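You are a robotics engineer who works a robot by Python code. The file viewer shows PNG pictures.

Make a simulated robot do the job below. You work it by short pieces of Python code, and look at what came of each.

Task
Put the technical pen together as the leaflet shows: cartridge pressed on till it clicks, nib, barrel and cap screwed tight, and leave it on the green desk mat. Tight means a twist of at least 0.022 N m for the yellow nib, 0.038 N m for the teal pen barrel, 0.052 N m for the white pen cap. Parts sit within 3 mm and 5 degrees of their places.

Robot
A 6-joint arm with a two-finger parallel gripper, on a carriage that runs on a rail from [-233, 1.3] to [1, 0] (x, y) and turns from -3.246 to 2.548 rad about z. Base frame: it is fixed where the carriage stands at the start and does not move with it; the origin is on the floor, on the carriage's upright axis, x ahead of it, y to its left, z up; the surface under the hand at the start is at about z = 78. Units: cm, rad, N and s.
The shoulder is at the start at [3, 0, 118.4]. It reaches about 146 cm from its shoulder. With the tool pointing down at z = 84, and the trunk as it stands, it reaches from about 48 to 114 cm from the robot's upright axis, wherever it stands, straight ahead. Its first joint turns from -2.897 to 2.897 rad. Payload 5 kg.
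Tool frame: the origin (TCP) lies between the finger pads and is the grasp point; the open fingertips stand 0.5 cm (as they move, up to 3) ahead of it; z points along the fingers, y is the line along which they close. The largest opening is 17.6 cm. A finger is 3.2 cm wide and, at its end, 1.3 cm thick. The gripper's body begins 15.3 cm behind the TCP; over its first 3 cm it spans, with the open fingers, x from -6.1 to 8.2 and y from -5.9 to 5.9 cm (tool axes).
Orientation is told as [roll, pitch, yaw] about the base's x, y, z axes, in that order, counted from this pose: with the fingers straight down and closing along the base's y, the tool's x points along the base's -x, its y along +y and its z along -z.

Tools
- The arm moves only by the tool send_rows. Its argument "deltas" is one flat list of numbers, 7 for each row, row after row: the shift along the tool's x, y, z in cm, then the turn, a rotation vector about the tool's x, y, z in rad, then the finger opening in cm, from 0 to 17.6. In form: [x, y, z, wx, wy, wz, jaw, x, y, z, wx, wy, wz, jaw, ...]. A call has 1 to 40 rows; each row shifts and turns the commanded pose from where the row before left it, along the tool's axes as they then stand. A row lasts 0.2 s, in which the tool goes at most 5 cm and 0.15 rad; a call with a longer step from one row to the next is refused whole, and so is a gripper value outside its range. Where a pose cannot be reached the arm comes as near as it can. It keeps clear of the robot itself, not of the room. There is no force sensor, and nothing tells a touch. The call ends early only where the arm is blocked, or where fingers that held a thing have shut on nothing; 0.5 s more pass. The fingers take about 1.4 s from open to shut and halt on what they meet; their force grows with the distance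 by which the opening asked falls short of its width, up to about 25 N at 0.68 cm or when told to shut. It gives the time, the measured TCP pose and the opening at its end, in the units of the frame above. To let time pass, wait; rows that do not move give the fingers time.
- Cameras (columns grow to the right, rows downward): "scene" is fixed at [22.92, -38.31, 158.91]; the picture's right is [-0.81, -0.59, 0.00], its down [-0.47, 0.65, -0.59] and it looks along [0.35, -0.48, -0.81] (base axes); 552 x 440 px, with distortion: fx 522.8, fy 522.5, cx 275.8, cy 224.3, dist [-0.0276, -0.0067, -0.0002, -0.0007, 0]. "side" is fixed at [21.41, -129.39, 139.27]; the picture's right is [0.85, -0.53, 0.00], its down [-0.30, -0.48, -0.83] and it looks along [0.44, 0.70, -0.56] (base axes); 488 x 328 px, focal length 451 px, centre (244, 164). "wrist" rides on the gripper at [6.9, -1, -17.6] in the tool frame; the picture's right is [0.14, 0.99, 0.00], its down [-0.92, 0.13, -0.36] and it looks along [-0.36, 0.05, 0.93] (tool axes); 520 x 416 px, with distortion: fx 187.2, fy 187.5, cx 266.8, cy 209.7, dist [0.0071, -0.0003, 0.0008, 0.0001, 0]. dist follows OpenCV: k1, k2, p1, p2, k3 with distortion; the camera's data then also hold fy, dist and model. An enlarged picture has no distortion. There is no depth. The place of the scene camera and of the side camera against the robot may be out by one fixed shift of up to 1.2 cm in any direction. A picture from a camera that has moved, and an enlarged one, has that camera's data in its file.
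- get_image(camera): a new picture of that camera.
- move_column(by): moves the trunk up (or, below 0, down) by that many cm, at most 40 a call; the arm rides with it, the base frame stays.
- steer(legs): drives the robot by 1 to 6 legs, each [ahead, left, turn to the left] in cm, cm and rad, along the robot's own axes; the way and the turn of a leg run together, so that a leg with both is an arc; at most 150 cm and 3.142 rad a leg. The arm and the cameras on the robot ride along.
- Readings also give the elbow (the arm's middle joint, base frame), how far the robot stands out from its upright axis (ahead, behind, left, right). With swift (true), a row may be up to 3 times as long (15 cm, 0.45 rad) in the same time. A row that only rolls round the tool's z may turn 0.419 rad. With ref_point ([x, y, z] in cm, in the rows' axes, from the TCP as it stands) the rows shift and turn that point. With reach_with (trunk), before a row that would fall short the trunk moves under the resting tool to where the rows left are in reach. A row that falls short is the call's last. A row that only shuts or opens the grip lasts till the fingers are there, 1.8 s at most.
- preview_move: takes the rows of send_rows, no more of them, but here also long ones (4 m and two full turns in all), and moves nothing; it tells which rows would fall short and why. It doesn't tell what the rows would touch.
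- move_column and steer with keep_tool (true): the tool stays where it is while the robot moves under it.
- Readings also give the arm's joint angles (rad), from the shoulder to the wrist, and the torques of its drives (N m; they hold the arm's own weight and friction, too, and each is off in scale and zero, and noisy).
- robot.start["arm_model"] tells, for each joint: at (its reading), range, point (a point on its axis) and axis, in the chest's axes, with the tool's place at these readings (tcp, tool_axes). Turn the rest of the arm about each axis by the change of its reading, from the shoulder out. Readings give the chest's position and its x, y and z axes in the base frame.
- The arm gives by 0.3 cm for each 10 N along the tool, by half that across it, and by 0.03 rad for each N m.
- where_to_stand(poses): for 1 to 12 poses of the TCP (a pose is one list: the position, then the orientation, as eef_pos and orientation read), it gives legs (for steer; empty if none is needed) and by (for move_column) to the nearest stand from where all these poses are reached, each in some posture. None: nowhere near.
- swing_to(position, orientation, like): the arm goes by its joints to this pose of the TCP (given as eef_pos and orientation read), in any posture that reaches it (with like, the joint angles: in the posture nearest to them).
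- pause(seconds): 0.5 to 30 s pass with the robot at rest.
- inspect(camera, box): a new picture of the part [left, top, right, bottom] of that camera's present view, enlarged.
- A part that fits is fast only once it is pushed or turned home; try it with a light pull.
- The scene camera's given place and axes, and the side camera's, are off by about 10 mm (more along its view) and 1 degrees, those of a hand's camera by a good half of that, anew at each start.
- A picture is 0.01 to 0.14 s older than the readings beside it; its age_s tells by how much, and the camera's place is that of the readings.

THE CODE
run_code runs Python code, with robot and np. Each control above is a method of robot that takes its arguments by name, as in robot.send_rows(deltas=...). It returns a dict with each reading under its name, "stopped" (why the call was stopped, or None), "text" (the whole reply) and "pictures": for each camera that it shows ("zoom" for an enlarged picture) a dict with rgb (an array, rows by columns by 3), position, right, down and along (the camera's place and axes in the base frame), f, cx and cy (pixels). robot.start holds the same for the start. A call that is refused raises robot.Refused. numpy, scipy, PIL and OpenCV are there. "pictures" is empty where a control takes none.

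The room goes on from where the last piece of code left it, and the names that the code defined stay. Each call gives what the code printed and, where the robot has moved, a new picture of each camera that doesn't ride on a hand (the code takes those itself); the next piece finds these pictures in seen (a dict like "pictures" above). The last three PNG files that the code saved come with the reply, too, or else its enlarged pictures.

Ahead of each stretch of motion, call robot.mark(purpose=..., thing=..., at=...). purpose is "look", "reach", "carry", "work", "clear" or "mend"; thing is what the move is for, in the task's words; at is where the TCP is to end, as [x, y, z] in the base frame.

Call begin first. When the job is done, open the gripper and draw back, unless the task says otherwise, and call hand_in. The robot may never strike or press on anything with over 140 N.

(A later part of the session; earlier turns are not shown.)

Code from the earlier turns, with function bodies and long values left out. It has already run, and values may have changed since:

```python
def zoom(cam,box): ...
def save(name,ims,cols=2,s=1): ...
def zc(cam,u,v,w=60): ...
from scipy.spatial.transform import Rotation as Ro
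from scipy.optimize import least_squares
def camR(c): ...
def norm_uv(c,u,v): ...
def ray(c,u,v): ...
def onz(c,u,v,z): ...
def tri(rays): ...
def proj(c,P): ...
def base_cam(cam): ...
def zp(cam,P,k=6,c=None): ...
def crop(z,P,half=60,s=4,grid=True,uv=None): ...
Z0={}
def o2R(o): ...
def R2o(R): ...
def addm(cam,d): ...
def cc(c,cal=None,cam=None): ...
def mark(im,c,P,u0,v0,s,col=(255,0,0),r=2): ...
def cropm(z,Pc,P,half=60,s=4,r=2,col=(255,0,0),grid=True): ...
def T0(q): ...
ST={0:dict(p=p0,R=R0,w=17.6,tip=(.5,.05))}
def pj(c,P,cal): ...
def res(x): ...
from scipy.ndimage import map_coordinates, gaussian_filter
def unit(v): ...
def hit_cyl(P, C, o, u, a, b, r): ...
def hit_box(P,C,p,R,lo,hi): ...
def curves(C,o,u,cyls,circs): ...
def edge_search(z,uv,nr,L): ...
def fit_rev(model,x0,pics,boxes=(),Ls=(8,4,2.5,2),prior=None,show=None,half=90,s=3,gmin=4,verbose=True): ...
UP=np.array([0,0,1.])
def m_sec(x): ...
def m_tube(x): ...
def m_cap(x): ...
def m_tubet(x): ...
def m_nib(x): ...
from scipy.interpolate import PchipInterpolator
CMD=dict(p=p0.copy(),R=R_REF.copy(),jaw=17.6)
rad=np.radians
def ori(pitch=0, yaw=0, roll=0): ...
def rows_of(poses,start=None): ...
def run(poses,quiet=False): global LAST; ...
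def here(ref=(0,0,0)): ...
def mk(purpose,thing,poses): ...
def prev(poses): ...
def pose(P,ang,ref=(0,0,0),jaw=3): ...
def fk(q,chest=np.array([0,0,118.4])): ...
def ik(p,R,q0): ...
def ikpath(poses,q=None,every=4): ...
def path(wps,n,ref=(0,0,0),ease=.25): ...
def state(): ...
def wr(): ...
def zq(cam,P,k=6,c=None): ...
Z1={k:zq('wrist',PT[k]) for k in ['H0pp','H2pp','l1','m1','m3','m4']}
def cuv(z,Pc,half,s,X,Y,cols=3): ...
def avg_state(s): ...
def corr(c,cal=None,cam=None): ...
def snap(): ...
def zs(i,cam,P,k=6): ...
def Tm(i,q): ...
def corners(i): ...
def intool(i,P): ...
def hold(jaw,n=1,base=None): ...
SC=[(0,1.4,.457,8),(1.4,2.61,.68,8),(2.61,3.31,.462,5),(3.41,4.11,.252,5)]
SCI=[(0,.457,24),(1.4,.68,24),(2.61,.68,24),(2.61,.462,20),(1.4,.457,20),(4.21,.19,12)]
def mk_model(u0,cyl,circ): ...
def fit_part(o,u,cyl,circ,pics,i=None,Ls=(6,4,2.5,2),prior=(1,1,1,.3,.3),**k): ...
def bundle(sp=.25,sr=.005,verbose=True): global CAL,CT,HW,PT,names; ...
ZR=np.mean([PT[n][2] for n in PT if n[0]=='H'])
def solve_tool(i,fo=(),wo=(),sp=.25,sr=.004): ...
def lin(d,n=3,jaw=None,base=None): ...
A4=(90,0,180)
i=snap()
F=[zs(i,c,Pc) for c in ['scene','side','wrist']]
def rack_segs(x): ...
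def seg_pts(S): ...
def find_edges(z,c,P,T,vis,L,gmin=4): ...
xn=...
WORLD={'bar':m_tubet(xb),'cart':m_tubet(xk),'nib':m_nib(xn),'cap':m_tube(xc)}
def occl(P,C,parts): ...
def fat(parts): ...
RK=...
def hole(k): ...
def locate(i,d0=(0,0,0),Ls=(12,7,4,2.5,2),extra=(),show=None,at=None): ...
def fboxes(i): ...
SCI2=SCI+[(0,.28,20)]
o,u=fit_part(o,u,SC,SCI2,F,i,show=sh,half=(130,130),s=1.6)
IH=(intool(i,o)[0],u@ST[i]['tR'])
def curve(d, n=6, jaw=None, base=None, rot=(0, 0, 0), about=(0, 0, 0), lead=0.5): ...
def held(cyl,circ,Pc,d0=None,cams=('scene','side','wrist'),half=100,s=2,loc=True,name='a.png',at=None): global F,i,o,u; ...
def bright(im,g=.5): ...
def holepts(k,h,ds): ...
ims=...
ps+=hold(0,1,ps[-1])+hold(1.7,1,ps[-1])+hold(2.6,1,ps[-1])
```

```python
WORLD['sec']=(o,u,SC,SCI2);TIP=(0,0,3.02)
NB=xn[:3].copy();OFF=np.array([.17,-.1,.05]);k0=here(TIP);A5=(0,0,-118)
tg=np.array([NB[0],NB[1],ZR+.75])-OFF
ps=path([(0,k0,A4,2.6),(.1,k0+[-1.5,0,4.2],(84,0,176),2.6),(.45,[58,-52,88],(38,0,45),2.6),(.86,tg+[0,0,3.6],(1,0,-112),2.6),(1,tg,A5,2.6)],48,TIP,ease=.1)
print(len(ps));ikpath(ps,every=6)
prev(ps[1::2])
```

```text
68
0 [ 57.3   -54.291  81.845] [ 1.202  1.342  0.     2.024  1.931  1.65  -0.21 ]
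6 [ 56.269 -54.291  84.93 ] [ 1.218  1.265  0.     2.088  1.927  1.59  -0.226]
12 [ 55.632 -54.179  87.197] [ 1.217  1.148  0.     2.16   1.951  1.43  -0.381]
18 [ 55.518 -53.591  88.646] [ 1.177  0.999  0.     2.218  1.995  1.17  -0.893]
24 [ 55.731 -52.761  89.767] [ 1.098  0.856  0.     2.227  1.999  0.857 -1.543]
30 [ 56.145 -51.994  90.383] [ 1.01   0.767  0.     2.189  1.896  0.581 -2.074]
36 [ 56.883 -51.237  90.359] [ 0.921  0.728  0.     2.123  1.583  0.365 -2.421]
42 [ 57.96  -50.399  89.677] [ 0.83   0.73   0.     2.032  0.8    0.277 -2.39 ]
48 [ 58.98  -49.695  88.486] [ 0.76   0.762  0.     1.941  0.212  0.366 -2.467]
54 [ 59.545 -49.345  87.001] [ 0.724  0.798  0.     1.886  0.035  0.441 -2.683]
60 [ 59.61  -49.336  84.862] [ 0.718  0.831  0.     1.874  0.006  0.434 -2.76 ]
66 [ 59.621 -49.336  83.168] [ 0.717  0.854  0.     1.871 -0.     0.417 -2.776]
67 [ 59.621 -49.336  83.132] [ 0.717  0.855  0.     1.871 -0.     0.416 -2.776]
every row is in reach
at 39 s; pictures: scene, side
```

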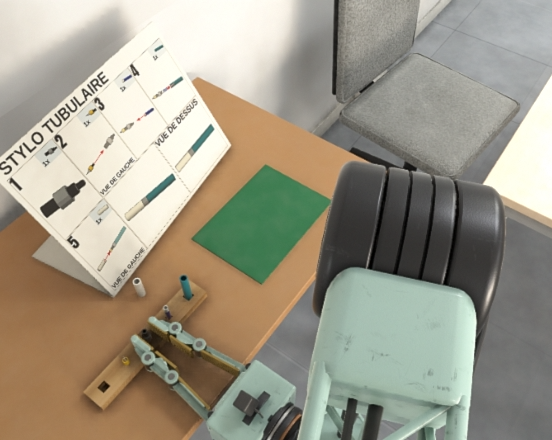

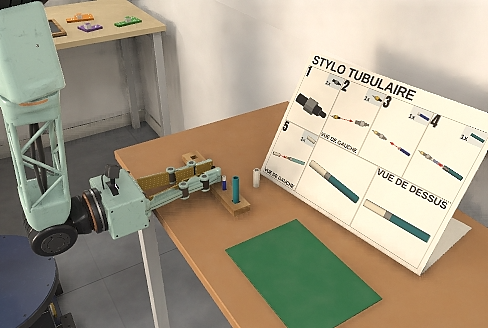

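```python
def flow(wps,ref=(0,0,0),v=1.6,w=.13,a0=3,a1=4):
    # even-paced path: at most v cm and w rad a row, easing in over a0 rows and out over a1 rows
    S=[x[0] for x in wps];f=PchipInterpolator(S,np.array([[*x[1],*x[2],x[3]] for x in wps],float));ss=np.linspace(0,1,401);Y=f(ss)
    Rs=Ro.from_matrix([ori(*y[3:6]) for y in Y]);dr=(Rs[:-1].inv()*Rs[1:]).magnitude();dp=np.linalg.norm(np.diff(Y[:,:3],axis=0),axis=1)
    c=np.r_[0,np.cumsum(((dr/w)**4+(dp/v)**4)**.25+1e-9)];n=max(3,int(c[-1]))
    while True:
        k=np.arange(n)+.5;sp=np.minimum(1,np.minimum(k/a0,(n-k)/a1))
        if sp.sum()>=c[-1]: break
        n+=1
    out=[];j=CMD['jaw']
    for y in f(np.interp(np.cumsum(sp)/sp.sum()*c[-1],c,ss)):
        je=wps[-1][3]
        if abs(y[6]-je)<.35: j=je
        elif abs(y[6]-j)>.35: j=round(float(y[6]),2)
        R=ori(*y[3:6]);out.append((y[:3]-R@np.array(ref,float),R,j))
    return out
k1=k0+[-1.5,0,4.2];B1=(84,0,176)
ps=flow([(0,k0,A4,2.6),(1,k1,B1,2.6)],TIP,a1=2);mk('clear','grip section',ps);run(ps,True)
ps=flow([(0,k1,B1,2.6),(.4,[58,-52,87.5],(38,0,45),2.6),(.86,tg+[0,0,3.6],(1,0,-110),2.6),(1,tg+[0,0,1.3],A5,2.6)],TIP,w=.149,a0=2,a1=3);print(len(ps))
mk('reach','yellow nib',ps);run(ps)
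i=snap();sh=[];locate(i,(.06,-.05,.14),show=sh);print('nib in tool',intool(i,[NB,NB+[0,0,1]]))
save('a.png',sh,3,.9)
```

```text
40
t 48.7 pos [59.65, -49.44, 84.31] err [ 0.029 -0.104 -0.122] rot err [ 0.003 -0.001 -0.   ] grip 2.64 
  q [0.717, 0.841, 0.0, 1.866, 0.005, 0.438, -2.782] tq [-2.9, -74.15, -0.83, -15.91, 0.44, -0.49, -0.91] stopped None
locate n 887 med 0.24 true-read [ 0.052  0.032 -0.025] [-1.8 -0.6  1.5] true-cmd [ 0.178 -0.175 -0.137]
nib in tool [[-0.07  -0.021  4.87 ]
 [-0.07  -0.022  3.87 ]]
at 49 s; pictures: scene, side, a.png
```

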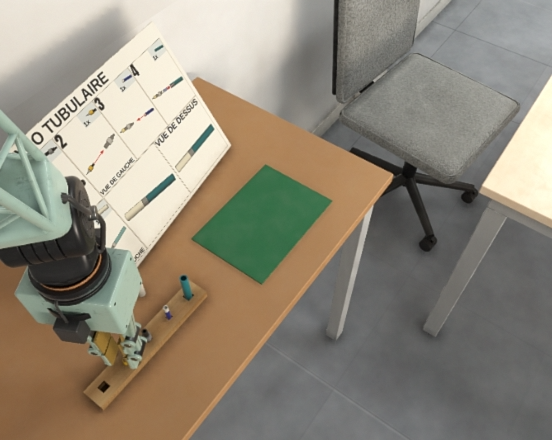

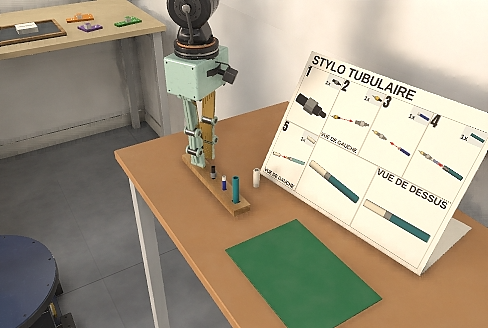

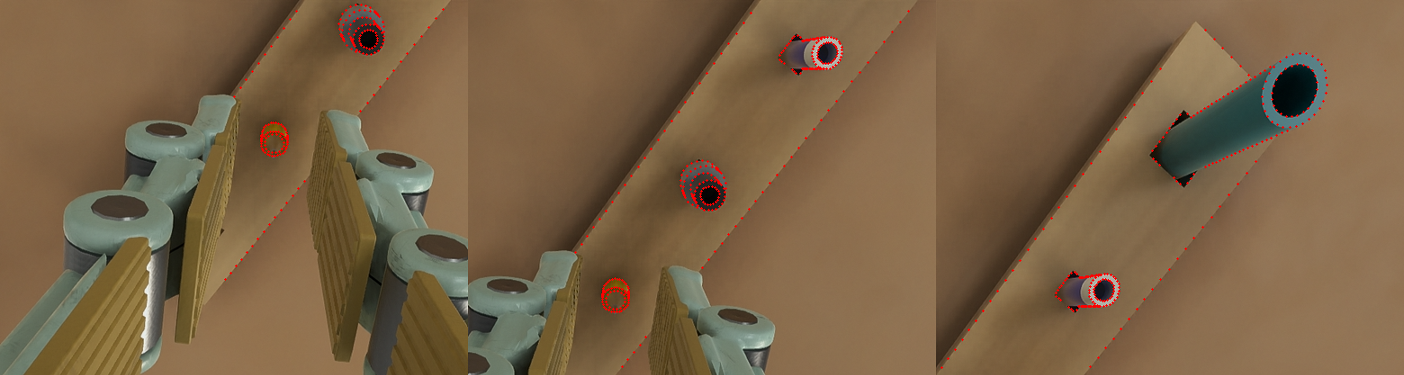

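```python
d=ST[i]['tR']@np.array([-.07,-.02,1.70])
ps=curve(d,6);ps+=hold(1.5,1,ps[-1])+hold(0,1,ps[-1])
mk('reach','yellow nib',ps);run(ps)
del WORLD['nib']
NC=[(0,1.0,.459,8)];NCI=[(0,.459,30),(1.0,.459,30),(1.0,.341,16)]
IH=(np.array([0,0,3.17]),np.array([0,0,-1.]))
held(NC,NCI,NB+[0,0,.6],half=70,s=3)
# stem length from the leaflet's picture
save('b.png',[zc('side',338,118,30),zc('side',376,99,24)],2,1)
```

```text
t 50.8 pos [59.7, -49.24, 82.79] err [0.092 0.024 0.058] rot err [ 0.004  0.    -0.001] grip 0.91 
  q [0.717, 0.86, 0.0, 1.868, 0.007, 0.415, -2.78] tq [0.19, -76.71, -1.72, -14.96, 0.33, -0.64, -0.88] stopped None
locate n 694 med 0.3 true-read [ 0.059 -0.026 -0.01 ] [-3.  -1.1  0.2] true-cmd [ 0.147 -0.084  0.026]
part [ 59.84  -49.467  79.583] [-0.004  0.001  1.   ] in tool [ 0.148 -0.014  3.175] [-0.003  0.001 -1.   ]
at 51 s; pictures: scene, side, a.png, b.png
```

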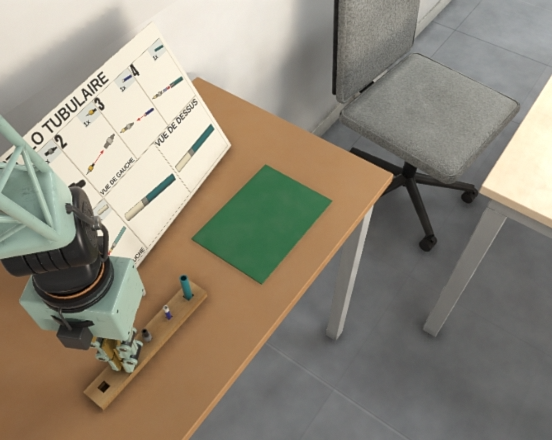

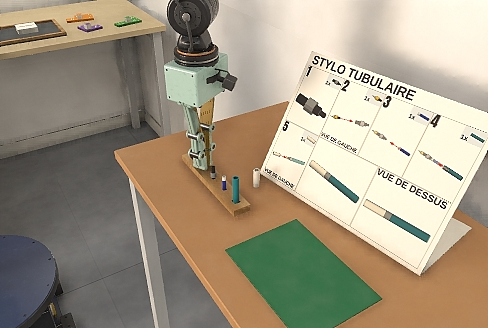

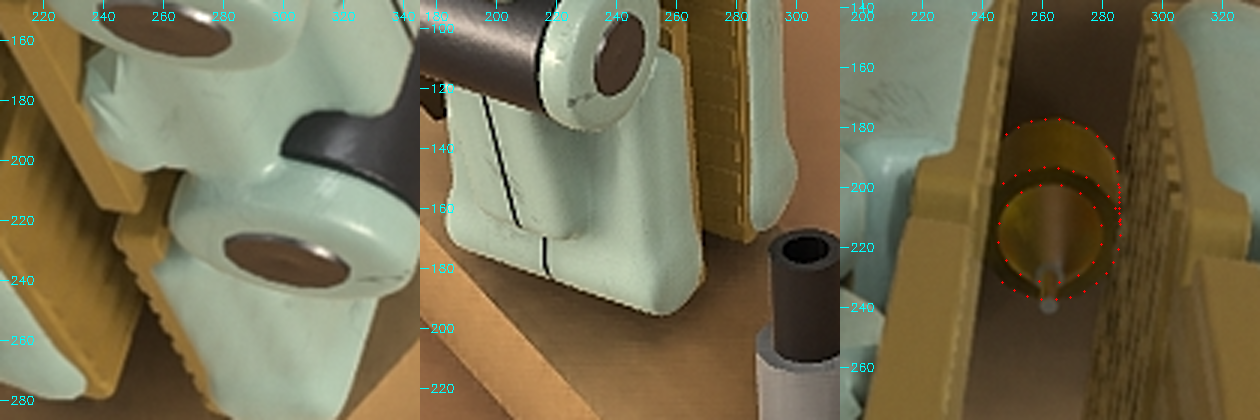

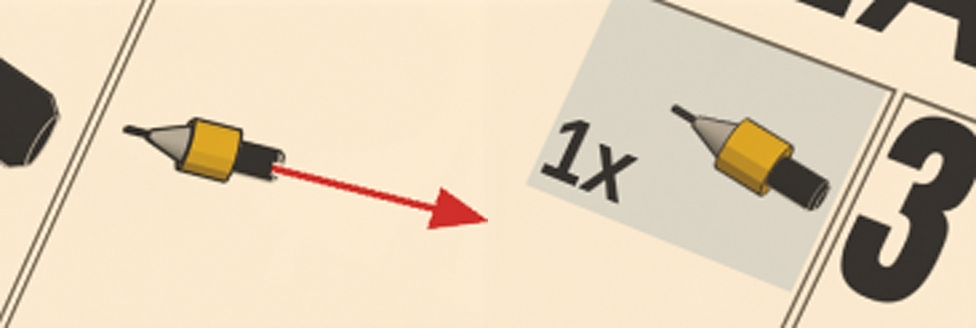

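```python
o,u=fit_part(NB,UP,NC,NCI,F[2:],i,prior=(1,1,.002,.002,.002));IH=(intool(i,o)[0],u@ST[i]['tR']);print(o,IH)
So=WORLD['sec'][0];k0=here(TIP);D=So+[0,0,1.5]-o
ps=flow([(0,k0,A5,0),(.2,k0+[0,0,1.6],A5,0),(.21,k0+[0,0,1.7],A5,0),(.5,k0+[0,D[1]*.15,D[2]+.1],A5,0),(.75,k0+D*[.7,.7,1]+[0,0,.6],A5,0),(1,k0+D,A5,0)],TIP,v=.9,a0=5,a1=5)
mk('carry','yellow nib',ps);run(ps)
NC2=NC+[(-.8,0,.252,8)];NCI2=NCI+[(-.9,.2,16)]
held(NC2,NCI2,So+[0,0,1],half=85,s=3,at=[hole(1),hole(2.7),hole(3.8)+[0,0,3]])
```

```text
[ 59.805 -49.421  79.425] (array([ 0.091, -0.003,  3.333]), array([-0.001, -0.002, -1.   ]))
t 54.5 pos [59.58, -54.32, 87.29] err [-0.036 -0.094  0.083] rot err [ 0.001 -0.003 -0.   ] grip 0.91 
  q [0.764, 0.829, 0.0, 1.791, 0.003, 0.52, -2.826] tq [-1.72, -79.81, -1.8, -17.76, 0.36, -0.56, -0.92] stopped None
locate n 852 med 0.19 true-read [ 0.161  0.108 -0.037] [-4.2 -1.4  0.4] true-cmd [ 0.122 -0.022 -0.03 ]
part [ 59.937 -54.531  84.311] [-0.049  0.059  0.997] in tool [ 0.329 -0.037  2.868] [-0.07   0.014 -0.997]
at 54 s; pictures: scene, side, a.png
```

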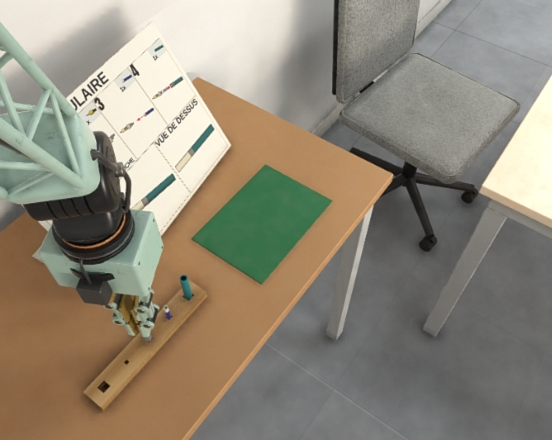

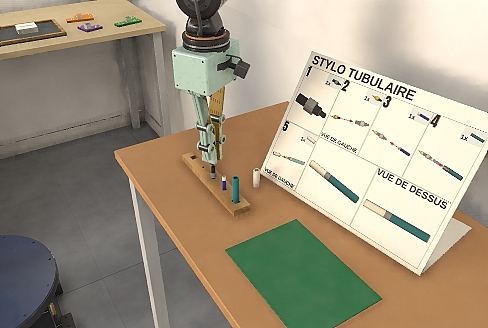

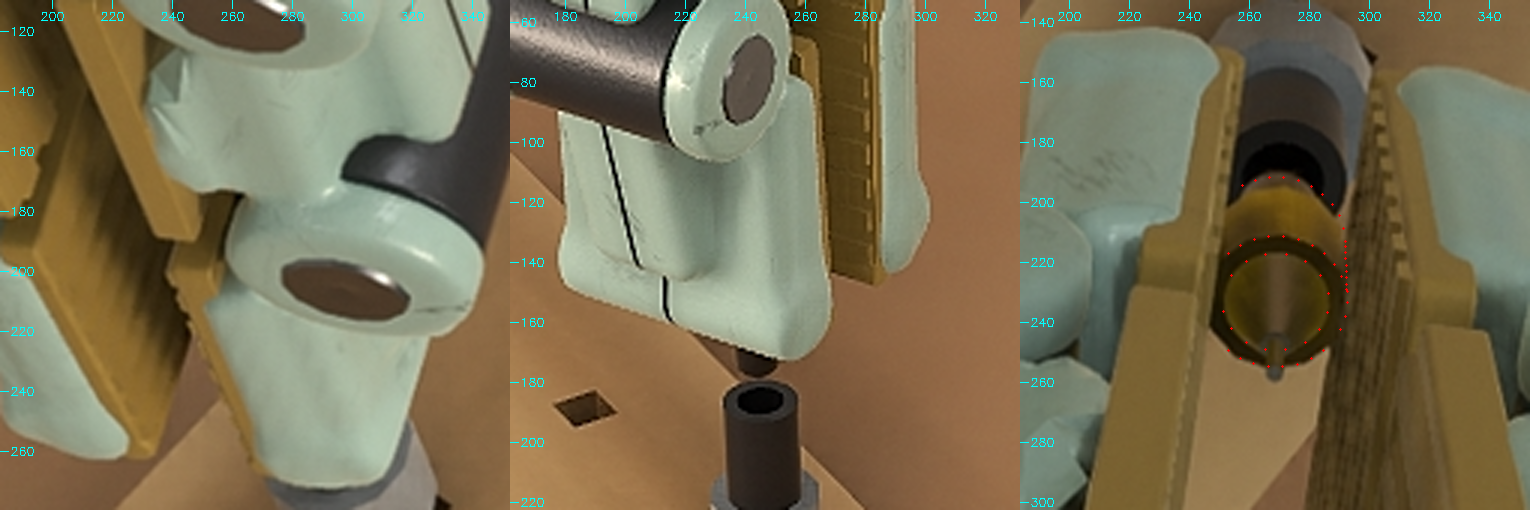

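```python
o,u=fit_part(Tm(i,IH[0])[0],ST[i]['tR']@IH[1],NC,NCI,F[2:],i,Ls=(2,2),prior=(1,1,.002,.002,.002));print(o,u,intool(i,o),'rel',o-So)
so,su=fit_part(So,-UP,SC,SCI2,F[1:],i,Ls=(2,2),prior=(1,1,1,.02,.02));print('sec',so,su)
ims=[]
for z in F[1:]:
    P,_=curves(cc(z)['position'],o,u,[(-.8,0,.252,8)],[(-.9,.19,16),(2.27,.06,6)])
    ims.append(bright(cropm(z,o-.5*u,P,60 if z['cam']=='wrist' else 30,4 if z['cam']=='wrist' else 8,1),.7))
save('a.png',ims)
```

```text
[ 59.795 -54.343  83.845] [-0.003  0.005  1.   ] [[0.095 0.001 3.333]] rel [-0.018  0.041  1.445]
sec [ 59.802 -54.403  82.422] [-0.001  0.007 -1.   ]
at 54 s; pictures: a.png
```

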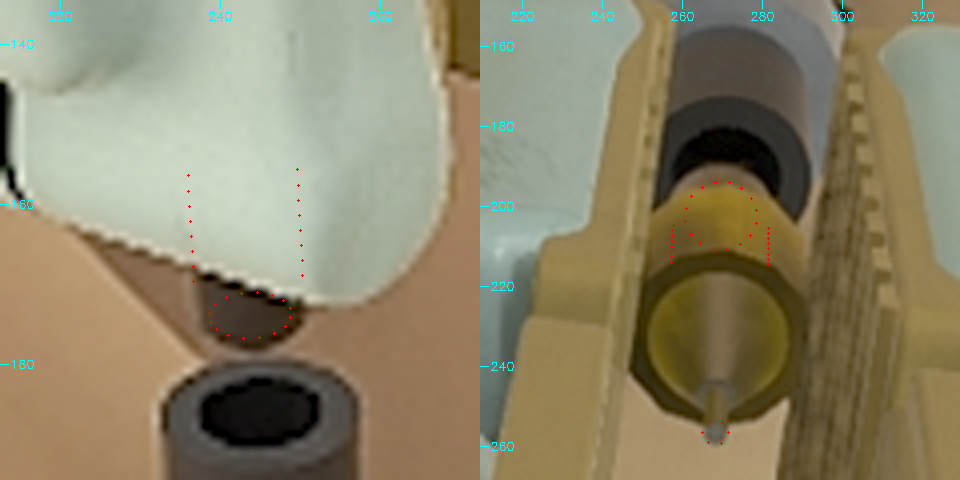

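```python
IH=(np.array([.093,0,3.333]),np.array([0,0,-1.]));So=(So+so)/2
ps=curve([.012,-.05,-.95],7);mk('carry','yellow nib',ps);run(ps)
WSEC=WORLD.pop('sec')
def nibcheck(show=True):
    global i,F,o,u,so,su
    j=max(k for k in ST if 'tp' in ST[k]);d0=ST[j]['tp']-ST[j]['p'];i=snap()
    F=[zs(i,c,So) for c in ('scene','side','wrist')]
    locate(i,d0,extra=[WSEC],at=[hole(.4),hole(2.7),hole(3.8)+[0,0,3]])
    o,u=fit_part(Tm(i,IH[0])[0],ST[i]['tR']@IH[1],NC,NCI+[(2.27,.06,8)],F[2:],i,Ls=(3,2,2),prior=(1,1,.002,.02,.02))
    so,su=fit_part(So,-UP,SC,SCI,F,i,Ls=(4,2,2),prior=(1,1,1,.1,.1))
    print('nib',o,u,'in tool',intool(i,o)[0],'\nsec',so,su,'rel',o-so)
    if show: save('a.png',[bright(cropm(z,So,None,h,int(240/h),1),.7) for z,h in zip(F,(60,48,60))],3)
nibcheck()
```

```text
t 55.9 pos [59.81, -54.23, 86.11] err [ 0.182  0.046 -0.147] rot err [ 0.001 -0.003 -0.   ] grip 0.91 
  q [0.763, 0.843, 0.0, 1.787, 0.003, 0.508, -2.824] tq [-1.97, -79.65, -1.78, -17.51, 0.32, -0.11, -1.02] stopped None
locate n 626 med 0.17 true-read [0.02  0.044 0.096] [-3.1 -0.6 -0. ] true-cmd [ 0.17  -0.005 -0.088]
nib [ 59.86  -54.376  82.836] [-0.009  0.006  1.   ] in tool [ 0.099 -0.002  3.333] 
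sec [ 59.839 -54.395  82.425] [-0.014  0.002 -1.   ] rel [0.021 0.019 0.411]
at 56 s; pictures: scene, side, a.png
```

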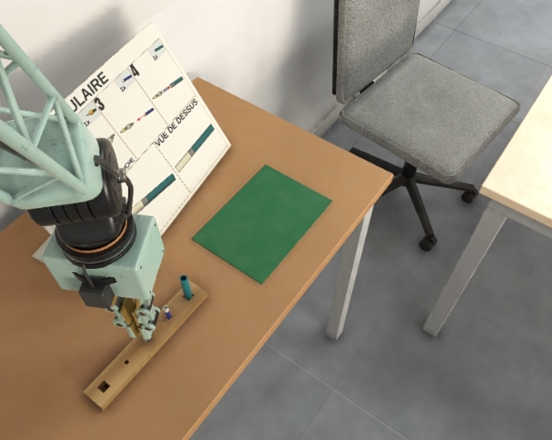

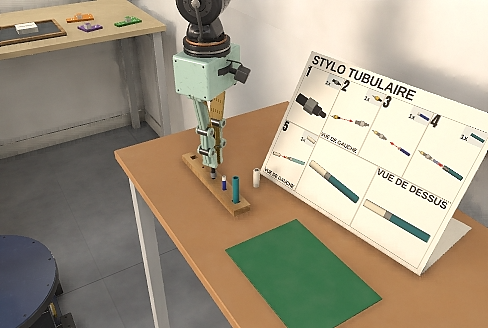

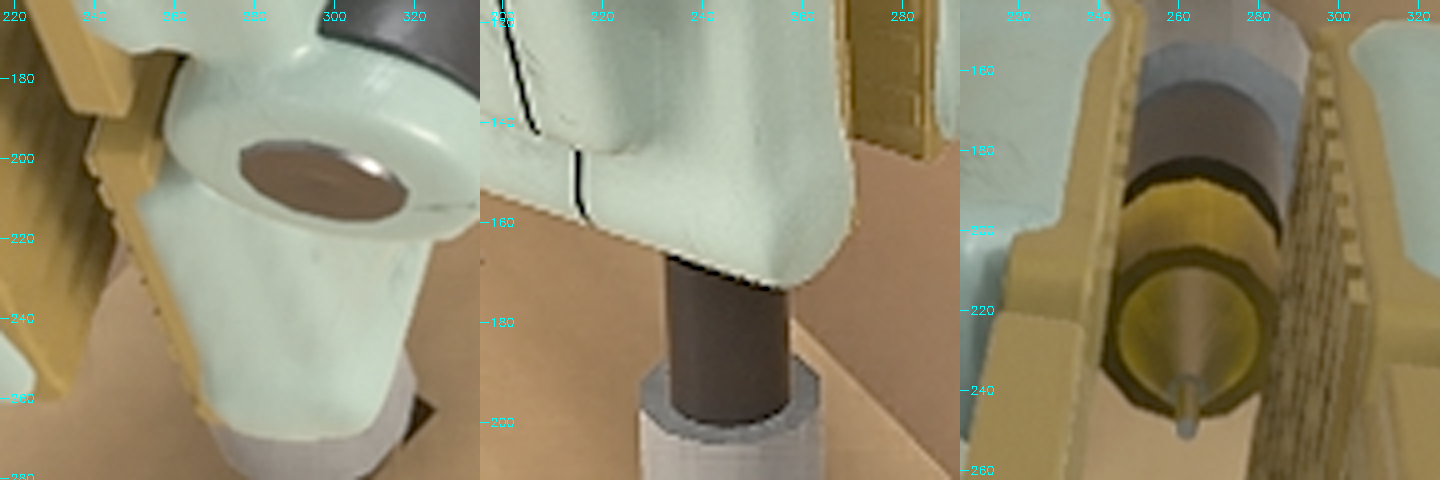

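```python
def phase(pics,o,u,i,circ=((1.4,.68),(2.61,.68)),N=12,cyl=SC,verbose=True):
    out=[]
    for z in pics:
        c=cc(z);th=rad(np.arange(0,360,3.));e1=unit(np.array([1.,0,0])-u*u[0]);e2=np.cross(u*np.sign(u[2]),e1);A=[];B=[];ims=[]
        for k,(a,r) in enumerate(circ):
            rd=np.outer(np.cos(th),e1)+np.outer(np.sin(th),e2);P=o+a*u+r*rd;T=np.outer(-np.sin(th),e1)+np.outer(np.cos(th),e2)
            vis=occl(P,c['position'],[(o,u,cyl,())])&occl(P+.06*rd,c['position'],[(o,u,[(a_,b_,r_+.05,n_) for a_,b_,r_,n_ in cyl],())])
            for bx in fboxes(i): vis&=~hit_box(P,c['position'],*bx)
            ix,e,n=find_edges(z,c,P,T,vis,2,2.5)
            if len(ix)<12: continue
            g=((proj(c,P[ix]+.01*rd[ix])-proj(c,P[ix]))*n).sum(1)*100;d=((e-proj(c,P[ix]))*n).sum(1);t=th[ix]
            M=np.zeros((len(ix),2+3*len(circ)));M[:,0]=np.cos(N*t);M[:,1]=np.sin(N*t);M[:,2+3*k:5+3*k]=np.c_[np.ones(len(t)),np.cos(t),np.sin(t)]
            A.append(M*g[:,None]);B.append(d)
        if A:
            A=np.concatenate(A);B=np.concatenate(B);x=least_squares(lambda x:np.r_[A@x-B,x],np.zeros(A.shape[1]),loss='cauchy',f_scale=.3).x
            out.append((z['cam'],round(float(np.degrees(np.arctan2(x[1],x[0]))/N%(360/N)),1),round(float(np.hypot(*x[:2])),4),len(B)))
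    if verbose: print('phase',out)
    return out
phase(F,so,su,i)
ROLL=-118
def screw(deg,dz=0,dxy=(0,0),step=8.2,ref=None):
    global ROLL
    ref=IH[0] if ref is None else np.array(ref,float);n=int(np.ceil(abs(deg)/step))+2
    k=np.arange(n)+.5;sp=np.minimum(1,np.minimum(k,n-k)/2);s=np.cumsum(sp)/sp.sum();P=here(ref);out=[]
    for t in s:
        R=CMD['R']@Ro.from_euler('z',deg*t,degrees=True).as_matrix();out.append((P+np.array([*dxy,dz])*t-R@ref,R,CMD['jaw']))
    ROLL+=deg;return out
ps=lin([-.06,-.02,-.45],4);mk('work','yellow nib',ps);run(ps);nibcheck();phase(F,so,su,i)
```

```text
phase [('scene', 15.5, 0.0076, 37), ('side', 16.0, 0.0056, 155), ('wrist', 17.0, 0.0085, 65)]
t 56.9 pos [59.75, -54.22, 86.13] err [0.182 0.076 0.323] rot err [ 0.001 -0.003 -0.   ] grip 0.91 
  q [0.763, 0.846, 0.0, 1.787, 0.002, 0.506, -2.822] tq [-0.95, -68.74, -2.14, -16.55, 0.5, -0.83, -0.94] stopped None
locate n 629 med 0.17 true-read [ 0.097  0.077 -0.12 ] [-3.2 -0.1  1.1] true-cmd [0.223 0.025 0.121]
nib [ 59.848 -54.369  82.596] [-0.002  0.007  1.   ] in tool [ 0.097 -0.001  3.333] 
sec [ 59.848 -54.341  82.386] [-0.01  -0.013 -1.   ] rel [ 0.    -0.029  0.21 ]
phase [('scene', 15.6, 0.0087, 30), ('side', 15.6, 0.0044, 155), ('wrist', 15.6, 0.0083, 67)]
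at 57 s; pictures: scene, side, a.png
```

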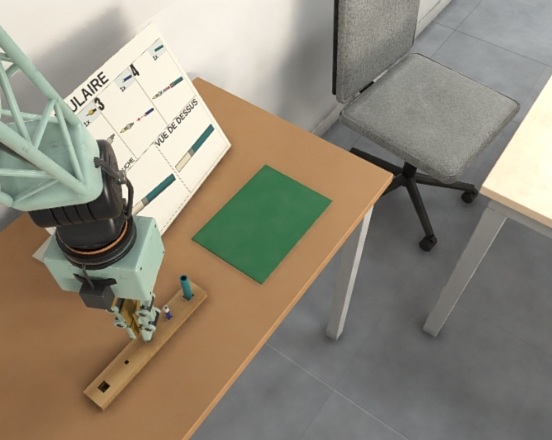

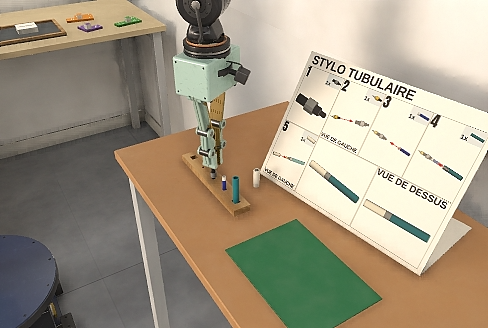

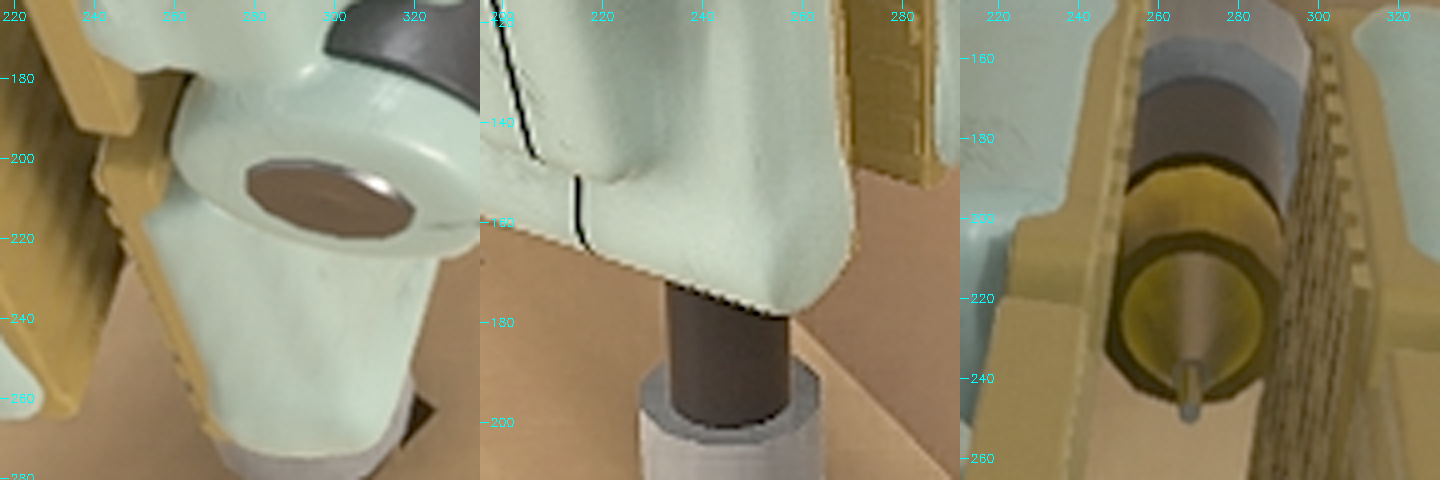

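```python
ps=screw(135,-.06,(-.03,-.04));mk('work','yellow nib',ps);run(ps);nibcheck();phase(F,so,su,i)
```

```text
t 61.0 pos [59.88, -54.32, 85.89] err [0.209 0.126 0.143] rot err [-0.003  0.001 -0.001] grip 0.91 
  q [0.763, 0.846, 0.0, 1.784, -0.003, 0.508, -0.464] tq [-0.99, -74.15, -1.43, -15.47, 0.52, -0.54, -0.75] stopped None
locate n 333 med 0.27 true-read [ 0.306 -0.077 -0.004] [ 3.   1.  -6.8] true-cmd [ 0.399 -0.062  0.15 ]
nib [ 59.968 -54.487  82.564] [0.006 0.003 1.   ] in tool [ 0.098 -0.009  3.333] 
sec [ 59.748 -54.41   82.382] [ 0.002 -0.024 -1.   ] rel [ 0.22  -0.077  0.182]
phase [('scene', 10.9, 0.0076, 104), ('side', 9.5, 0.0066, 155), ('wrist', 29.5, 0.0093, 50)]
at 61 s; pictures: scene, side, a.png
```

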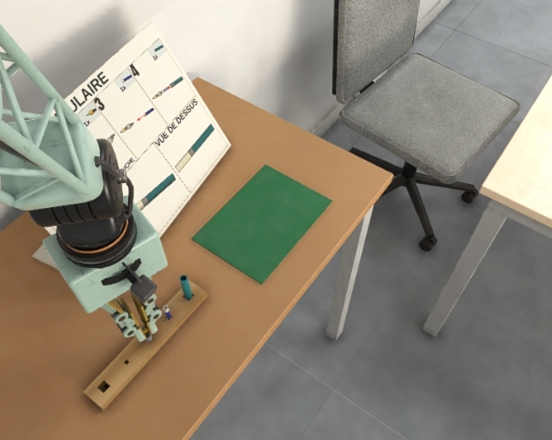

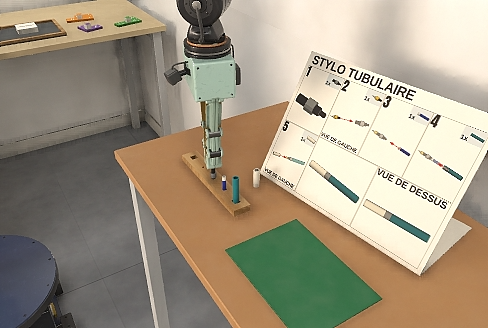

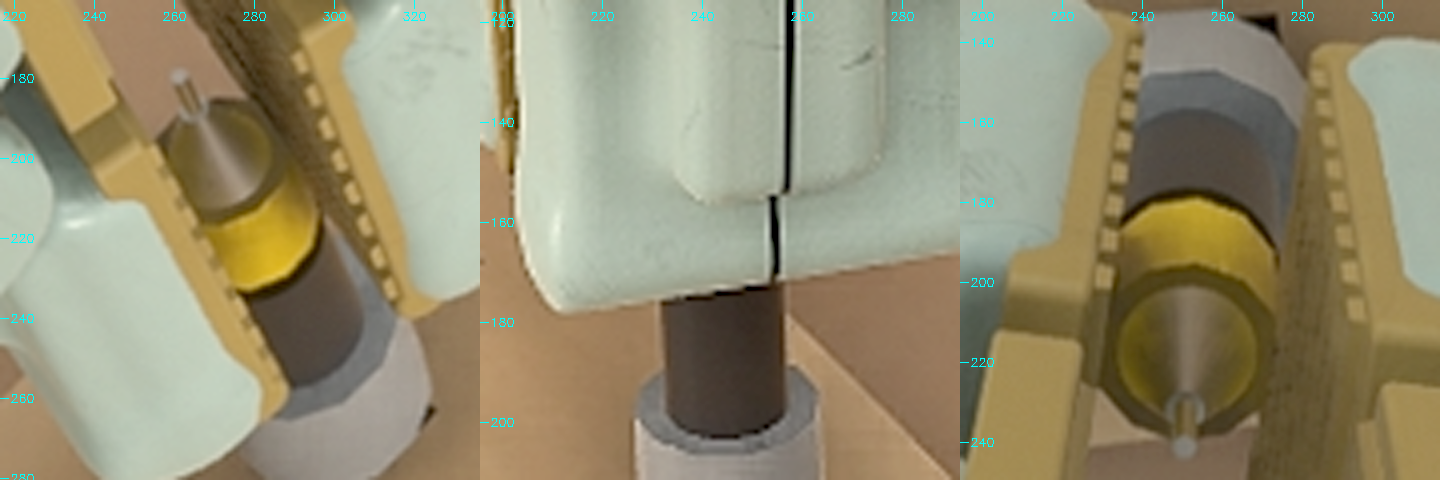

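```python
def locate2(i,extra=(),at=None,d0=(.1,0,0),rng=.22,show=None):
    s=ST[i];best=None
    if 'lp' not in s: s['lp']=[zs(i,'wrist',p,4) for p in (at or [hole(0.5),hole(2)+[0,0,1],hole(3.7)+[0,0,2]])]
    s['tp']=s['p']+np.array(d0);s['tR']=s['R'];cs=[cc(z) for z in s['lp']];C=cs[0]['position']
    P,T=seg_pts(rack_segs(RK));vis=occl(P,C,fat(list(WORLD.values())))
    for m in WORLD.values():
        a,b=curves(C,*m);P=np.r_[P,a];T=np.r_[T,b];vis=np.r_[vis,occl(a,C,WORLD.values())]
    vis&=occl(P,C,fat(extra))
    for bx in fboxes(i): vis&=~hit_box(P,C,*bx)
    P=P[vis];G=[]
    for z in s['lp']:
        g=gaussian_filter(z['rgb'].astype(float),(1,1,0));G.append(np.minimum(np.sqrt((np.gradient(g,axis=0)**2+np.gradient(g,axis=1)**2).sum(2)),20))
    gr=np.arange(-rng,rng+.001,.055);ds=np.array([[a,b,c] for a in gr for b in gr for c in gr])
    Q=(P[None]-ds[:,None]).reshape(-1,3);sc=0
    for c,g in zip(cs,G):
        uv=proj(c,Q);sc=sc+map_coordinates(g,[uv[:,1],uv[:,0]],order=1).reshape(len(ds),-1).sum(1)
    locate(i,np.array(d0)+ds[sc.argmax()],Ls=(3,2.5,2),extra=extra,show=show)
def m_ns(x):
    g=x[5];return np.array(x[:3]),unit([x[3],x[4],-1]),SC[:2]+[(-g-1,-g,.455,8)],[(0,.457,36),(1.4,.68,24),(2.61,.68,24),(1.4,.457,24),(-g,.457,36),(-g-1.005,.457,30),(-g-1.005,.341,20),(-g-2.27,.06,6)]
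def nibcheck(g0,new=True,P=None):
    global i,F,so,su,gap
    P=So if P is None else P
    if new: i=snap();F=[zs(i,c,P) for c in ('scene','side','wrist')]
    locate2(i,extra=[(P,-UP,SC,SCI)],at=[hole(.4),hole(2.7),hole(3.8)+[0,0,3]])
    sh=[];x=fit_rev(m_ns,[*P,0,0,g0],F,fboxes(i),(5,3,1.5,1.2),(1,1,1,.1,.1,.3),show=sh,half=60,s=4);so,su=m_ns(x)[:2];gap=x[5]
    print('gap',gap,'nib in tool',intool(i,so-gap*su)[0],-su@ST[i]['tR'],'thread-hole',so+3*su-hole(2));phase(F,so,su,i)
    save('a.png',[bright(s_,.7) for s_ in sh],3)
nibcheck(.13,False)
```

```text
locate n 326 med 0.23 true-read [ 0.29  -0.075 -0.004] [ 2.9  1.3 -5.1] true-cmd [ 0.383 -0.06   0.15 ]
n [108, 65, 79] med 0.33 x [ 59.755 -54.471  82.399  -0.009   0.002   0.176]
gap 0.17557911519488045 nib in tool [ 0.288 -0.054  3.323] [-0.007 -0.001 -1.   ] thread-hole [-0.038 -0.045 -0.012]
phase [('scene', 10.0, 0.0076, 101), ('side', 10.2, 0.0064, 155), ('wrist', 19.4, 0.0092, 55)]
at 61 s; pictures: a.png
```

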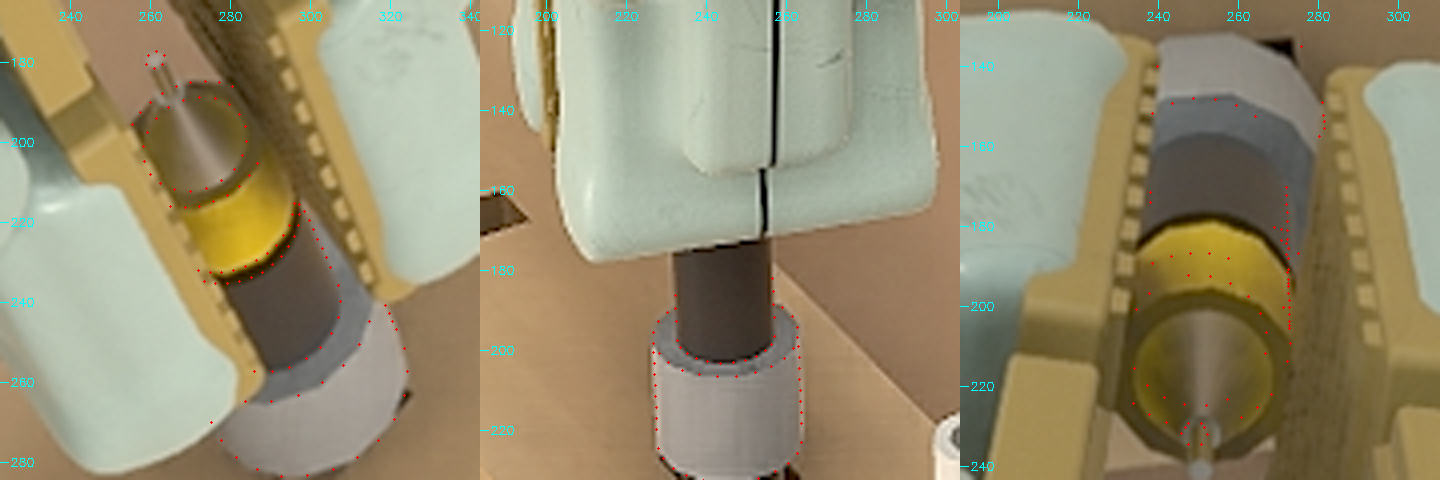

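```python
sh=[];locate2(i,extra=[(So,-UP,SC,SCI)],show=sh)
def rackcheck(i):
    pics=[zs(i,c,p) for c in ('scene','side') for p in (hole(.3),hole(3.7))];x=RK.copy();cs=[cc(z) for z in pics]
    for L in (5,2,2):
        P,T=seg_pts(rack_segs(x));dat=[]
        for z,c in zip(pics,cs):
            vis=occl(P,c['position'],fat(WORLD.values()))
            for bx in fboxes(i): vis&=~hit_box(P,c['position'],*bx)
            dat.append(find_edges(z,c,P,T,vis,L,2.5))
        def f(y):
            P,_=seg_pts(rack_segs(np.r_[y,RK[3:]]));return np.concatenate([((proj(c,P[ix])-e)*n).sum(1) for c,(ix,e,n) in zip(cs,dat) if len(ix)])
        x[:3]=least_squares(f,x[:3],loss='cauchy',f_scale=.6).x
    print('rack shift',x[:3]-RK[:3]);return x
rackcheck(i);save('a.png',[sh[0],sh[2]],2,1.2)
```

```text
locate n 326 med 0.23 true-read [ 0.29  -0.075 -0.004] [ 2.9  1.3 -5.1] true-cmd [ 0.383 -0.06   0.15 ]
rack shift [-0.001  0.007  0.   ]
at 61 s; pictures: a.png
```

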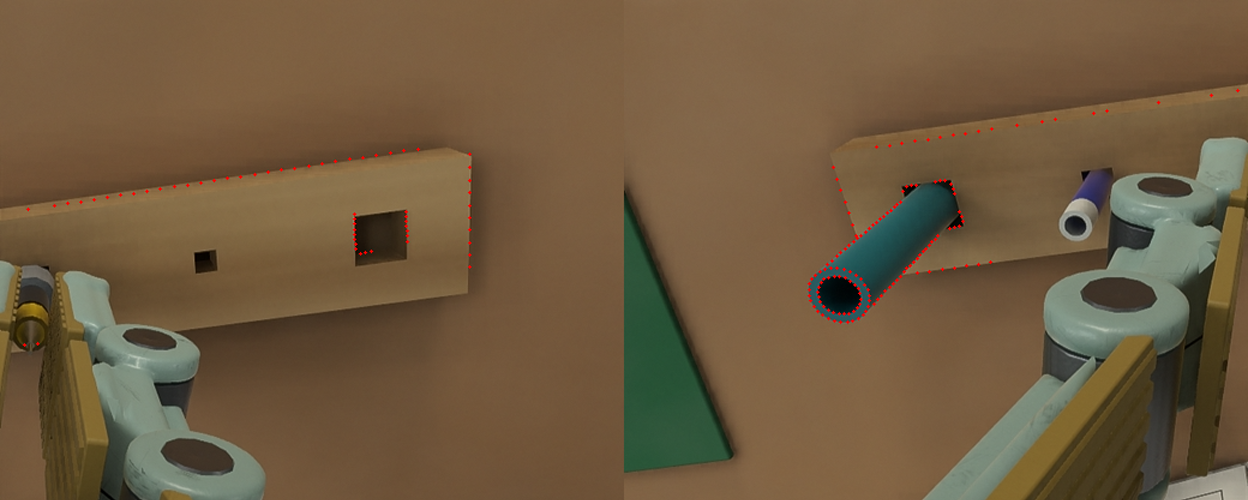

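```python
_rs=rack_segs
def rack_segs(x):
    S=_rs(x);c=np.array([x[0],x[1],ZR]);R=Ro.from_euler('z',x[2]).as_matrix();h=.297
    q=[c+R@[a*h,x[3]+b*h,0] for a,b in ((1,1),(1,-1),(-1,-1),(-1,1))]
    return S+[(q[k],q[(k+1)%4],7) for k in range(4)]
def locate2(i,extra=(),at=None,d0=(.1,0,0),rng=.22,show=None):
    s=ST[i]
    if 'lp' not in s: s['lp']=[zs(i,'wrist',p,4) for p in (at or [hole(0.5),hole(2)+[0,0,1],hole(3.7)+[0,0,2]])]
    def setp(y): s['tp']=s['p']+y[:3];s['tR']=s['R']@Ro.from_rotvec(y[3:]).as_matrix()
    def pts():
        C=cc(s['lp'][0])['position'];P,T=seg_pts(rack_segs(RK));vis=occl(P,C,fat(list(WORLD.values())))
        for m in WORLD.values():
            a,b=curves(C,*m);P=np.r_[P,a];T=np.r_[T,b];vis=np.r_[vis,occl(a,C,WORLD.values())]
        vis&=occl(P,C,fat(extra))
        for bx in fboxes(i): vis&=~hit_box(P,C,*bx)
        return P,T,vis
    setp(np.r_[d0,0,0,0]);P,T,vis=pts();P=P[vis];G=[]
    for z in s['lp']:
        g=gaussian_filter(z['rgb'].astype(float),(1,1,0));G.append(np.minimum(np.sqrt((np.gradient(g,axis=0)**2+np.gradient(g,axis=1)**2).sum(2)),20))
    gr=np.arange(-rng,rng+.001,.055);ds=np.array([[a,b,c] for a in gr for b in gr for c in gr]);Q=(P[None]-ds[:,None]).reshape(-1,3);best=(-1,)
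    for a in np.arange(-.03,.031,.006):
        setp(np.r_[d0,0,0,a]);sc=0
        for z,g in zip(s['lp'],G):
            uv=proj(cc(z),Q);sc=sc+map_coordinates(g,[uv[:,1],uv[:,0]],order=1).reshape(len(ds),-1).sum(1)
        if sc.max()>best[0]: best=(sc.max(),np.r_[np.array(d0)+ds[sc.argmax()],0,0,a])
    y=best[1]
    for L in (3,2.5,2):
        setp(y);P,T,vis=pts();dat=[find_edges(z,cc(z),P,T,vis,L,3) for z in s['lp']]
        def f(y):
            setp(y);return np.concatenate([((proj(cc(z),P[ix])-e)*n).sum(1) for z,(ix,e,n) in zip(s['lp'],dat) if len(ix)]+[(y[:3]-d0)/.25,y[3:]/[.004,.004,.015]])
        r=least_squares(f,y,loss='cauchy',f_scale=.7,x_scale=[1,1,1,.04,.04,.04]);y=r.x
    setp(y);print('locate n',len(r.fun),'med',np.median(abs(r.fun)).round(2),'true-read',y[:3],(y[3:]*1000).round(1),'true-cmd',s['tp']-s['cp'])
    if show is not None:
        for z,(ix,e,n) in zip(s['lp'],dat): show.append(mark(z['rgb'].copy(),cc(z),P[ix],0,0,1,r=1) if len(ix) else z['rgb'])
nibcheck(.13,False)
```

```text
locate n 429 med 0.14 true-read [ 0.099 -0.067 -0.001] [ -2.3   2.  -14. ] true-cmd [ 0.192 -0.052  0.153]
n [108, 63, 116] med 0.33 x [ 59.768 -54.476  82.401  -0.013   0.004   0.125]
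gap 0.1249172258873826 nib in tool [ 0.09  -0.002  3.374] [-0.011 -0.001 -1.   ] thread-hole [-0.036 -0.047 -0.01 ]
phase [('scene', 10.1, 0.0081, 97), ('side', 9.9, 0.0065, 155), ('wrist', 10.8, 0.0087, 68)]
at 61 s; pictures: a.png
```

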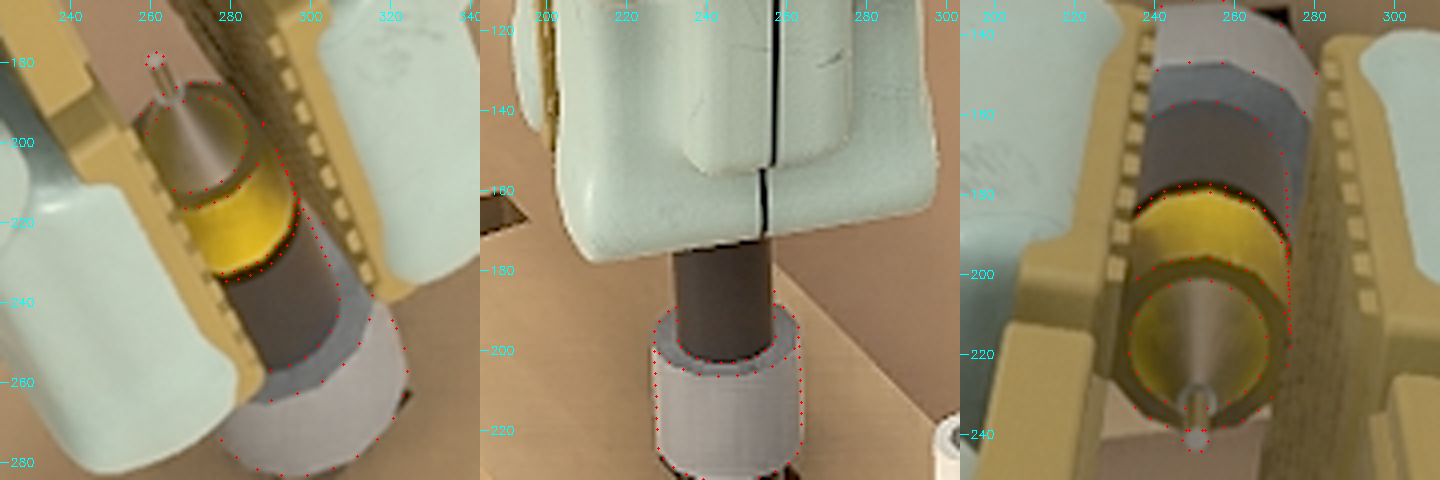

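```python
ps=screw(194,-.36,(0,.02));mk('work','yellow nib',ps);run(ps);nibcheck(.04)
```

```text
t 66.5 pos [59.71, -54.32, 85.91] err [0.208 0.03  0.523] rot err [ 0.001 -0.002 -0.001] grip 0.91 
  q [0.764, 0.85, 0.0, 1.782, 0.003, 0.511, 2.915] tq [-2.2, -64.84, -0.91, -13.39, 0.41, -1.18, -0.79] stopped None
locate n 641 med 0.14 true-read [ 0.049 -0.076 -0.054] [-1.2  4.4 -7.5] true-cmd [ 0.24  -0.108  0.443]
n [104, 64, 115] med 0.26 x [ 59.841 -54.502  82.368  -0.008   0.008   0.164]
gap 0.1636301642900684 nib in tool [ 0.093 -0.009  3.298] [ 0.016  0.002 -1.   ] thread-hole [ 0.051 -0.059 -0.043]
phase [('scene', 7.4, 0.0082, 82), ('side', 6.1, 0.0063, 155), ('wrist', 6.6, 0.008, 68)]
at 66 s; pictures: scene, side, a.png
```

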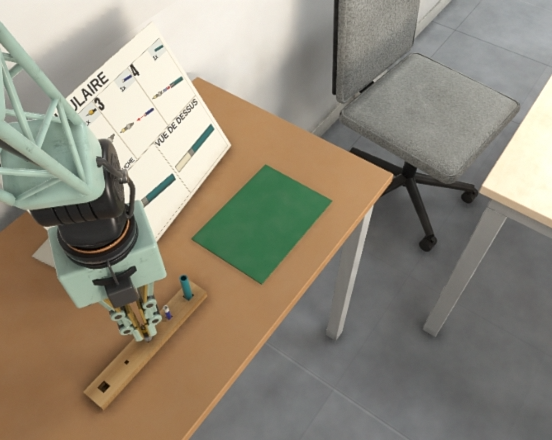

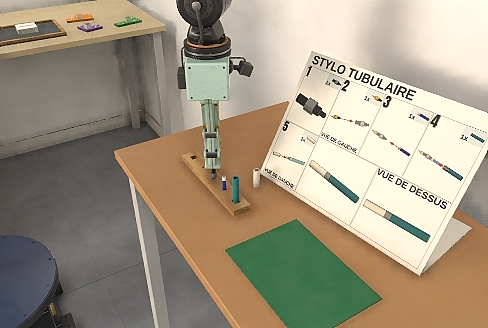

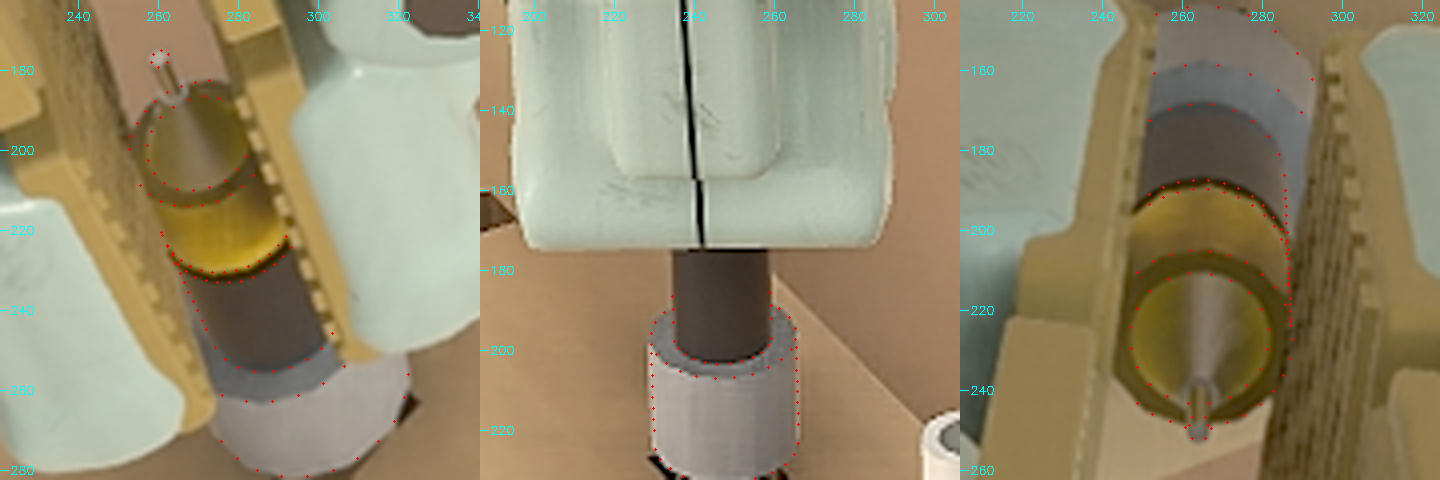

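```python
def wind(deg,base=None,jaw=None):
    global ROLL
    p,R,j=base or (CMD['p'],CMD['R'],CMD['jaw']);j=j if jaw is None else jaw;n=int(np.ceil(abs(deg)/22))+2
    k=np.arange(n)+.5;sp=np.minimum(1,np.minimum(k,n-k)/2);s=np.cumsum(sp)/sp.sum();ROLL+=deg
    return [(p.copy(),R@Ro.from_euler('z',deg*t,degrees=True).as_matrix(),j) for t in s]
_rows_of=rows_of
def rows_of(poses,start=None):
    r=_rows_of(poses,start);r[abs(r)<1e-9]=0;return r
c_=CMD['R']@np.array([IH[0][0],0,0])
ps=lin([-.03,.03,.42],2);ps+=hold(2.3,1,ps[-1]);ps+=lin([c_[0],c_[1],0],1,base=ps[-1]);ps+=wind(-80-ROLL,ps[-1])
mk('work','yellow nib',ps);run(ps);nibcheck(.12)
```

```text
t 71.5 pos [59.85, -54.36, 85.74] err [ 0.298  0.008 -0.067] rot err [0.001 0.003 0.007] grip 2.34 
  q [0.764, 0.85, 0.0, 1.782, -0.002, 0.513, -2.164] tq [-0.38, -80.57, -2.3, -19.68, 0.47, -0.41, -0.85] stopped None
locate n 625 med 0.17 true-read [ 0.02   0.03  -0.012] [-1.3  3.  -1.9] true-cmd [ 0.229 -0.046 -0.063]
n [0, 186, 185] med 0.25 x [ 59.795 -54.459  82.422  -0.003  -0.      0.166]
gap 0.16645493966837813 nib in tool [ 0.036 -0.033  3.155] [ 0.001  0.001 -1.   ] thread-hole [ 0.02 -0.04  0.01]
phase [('side', 6.3, 0.0062, 155), ('wrist', 7.5, 0.0083, 150)]
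at 72 s; pictures: scene, side, a.png
```

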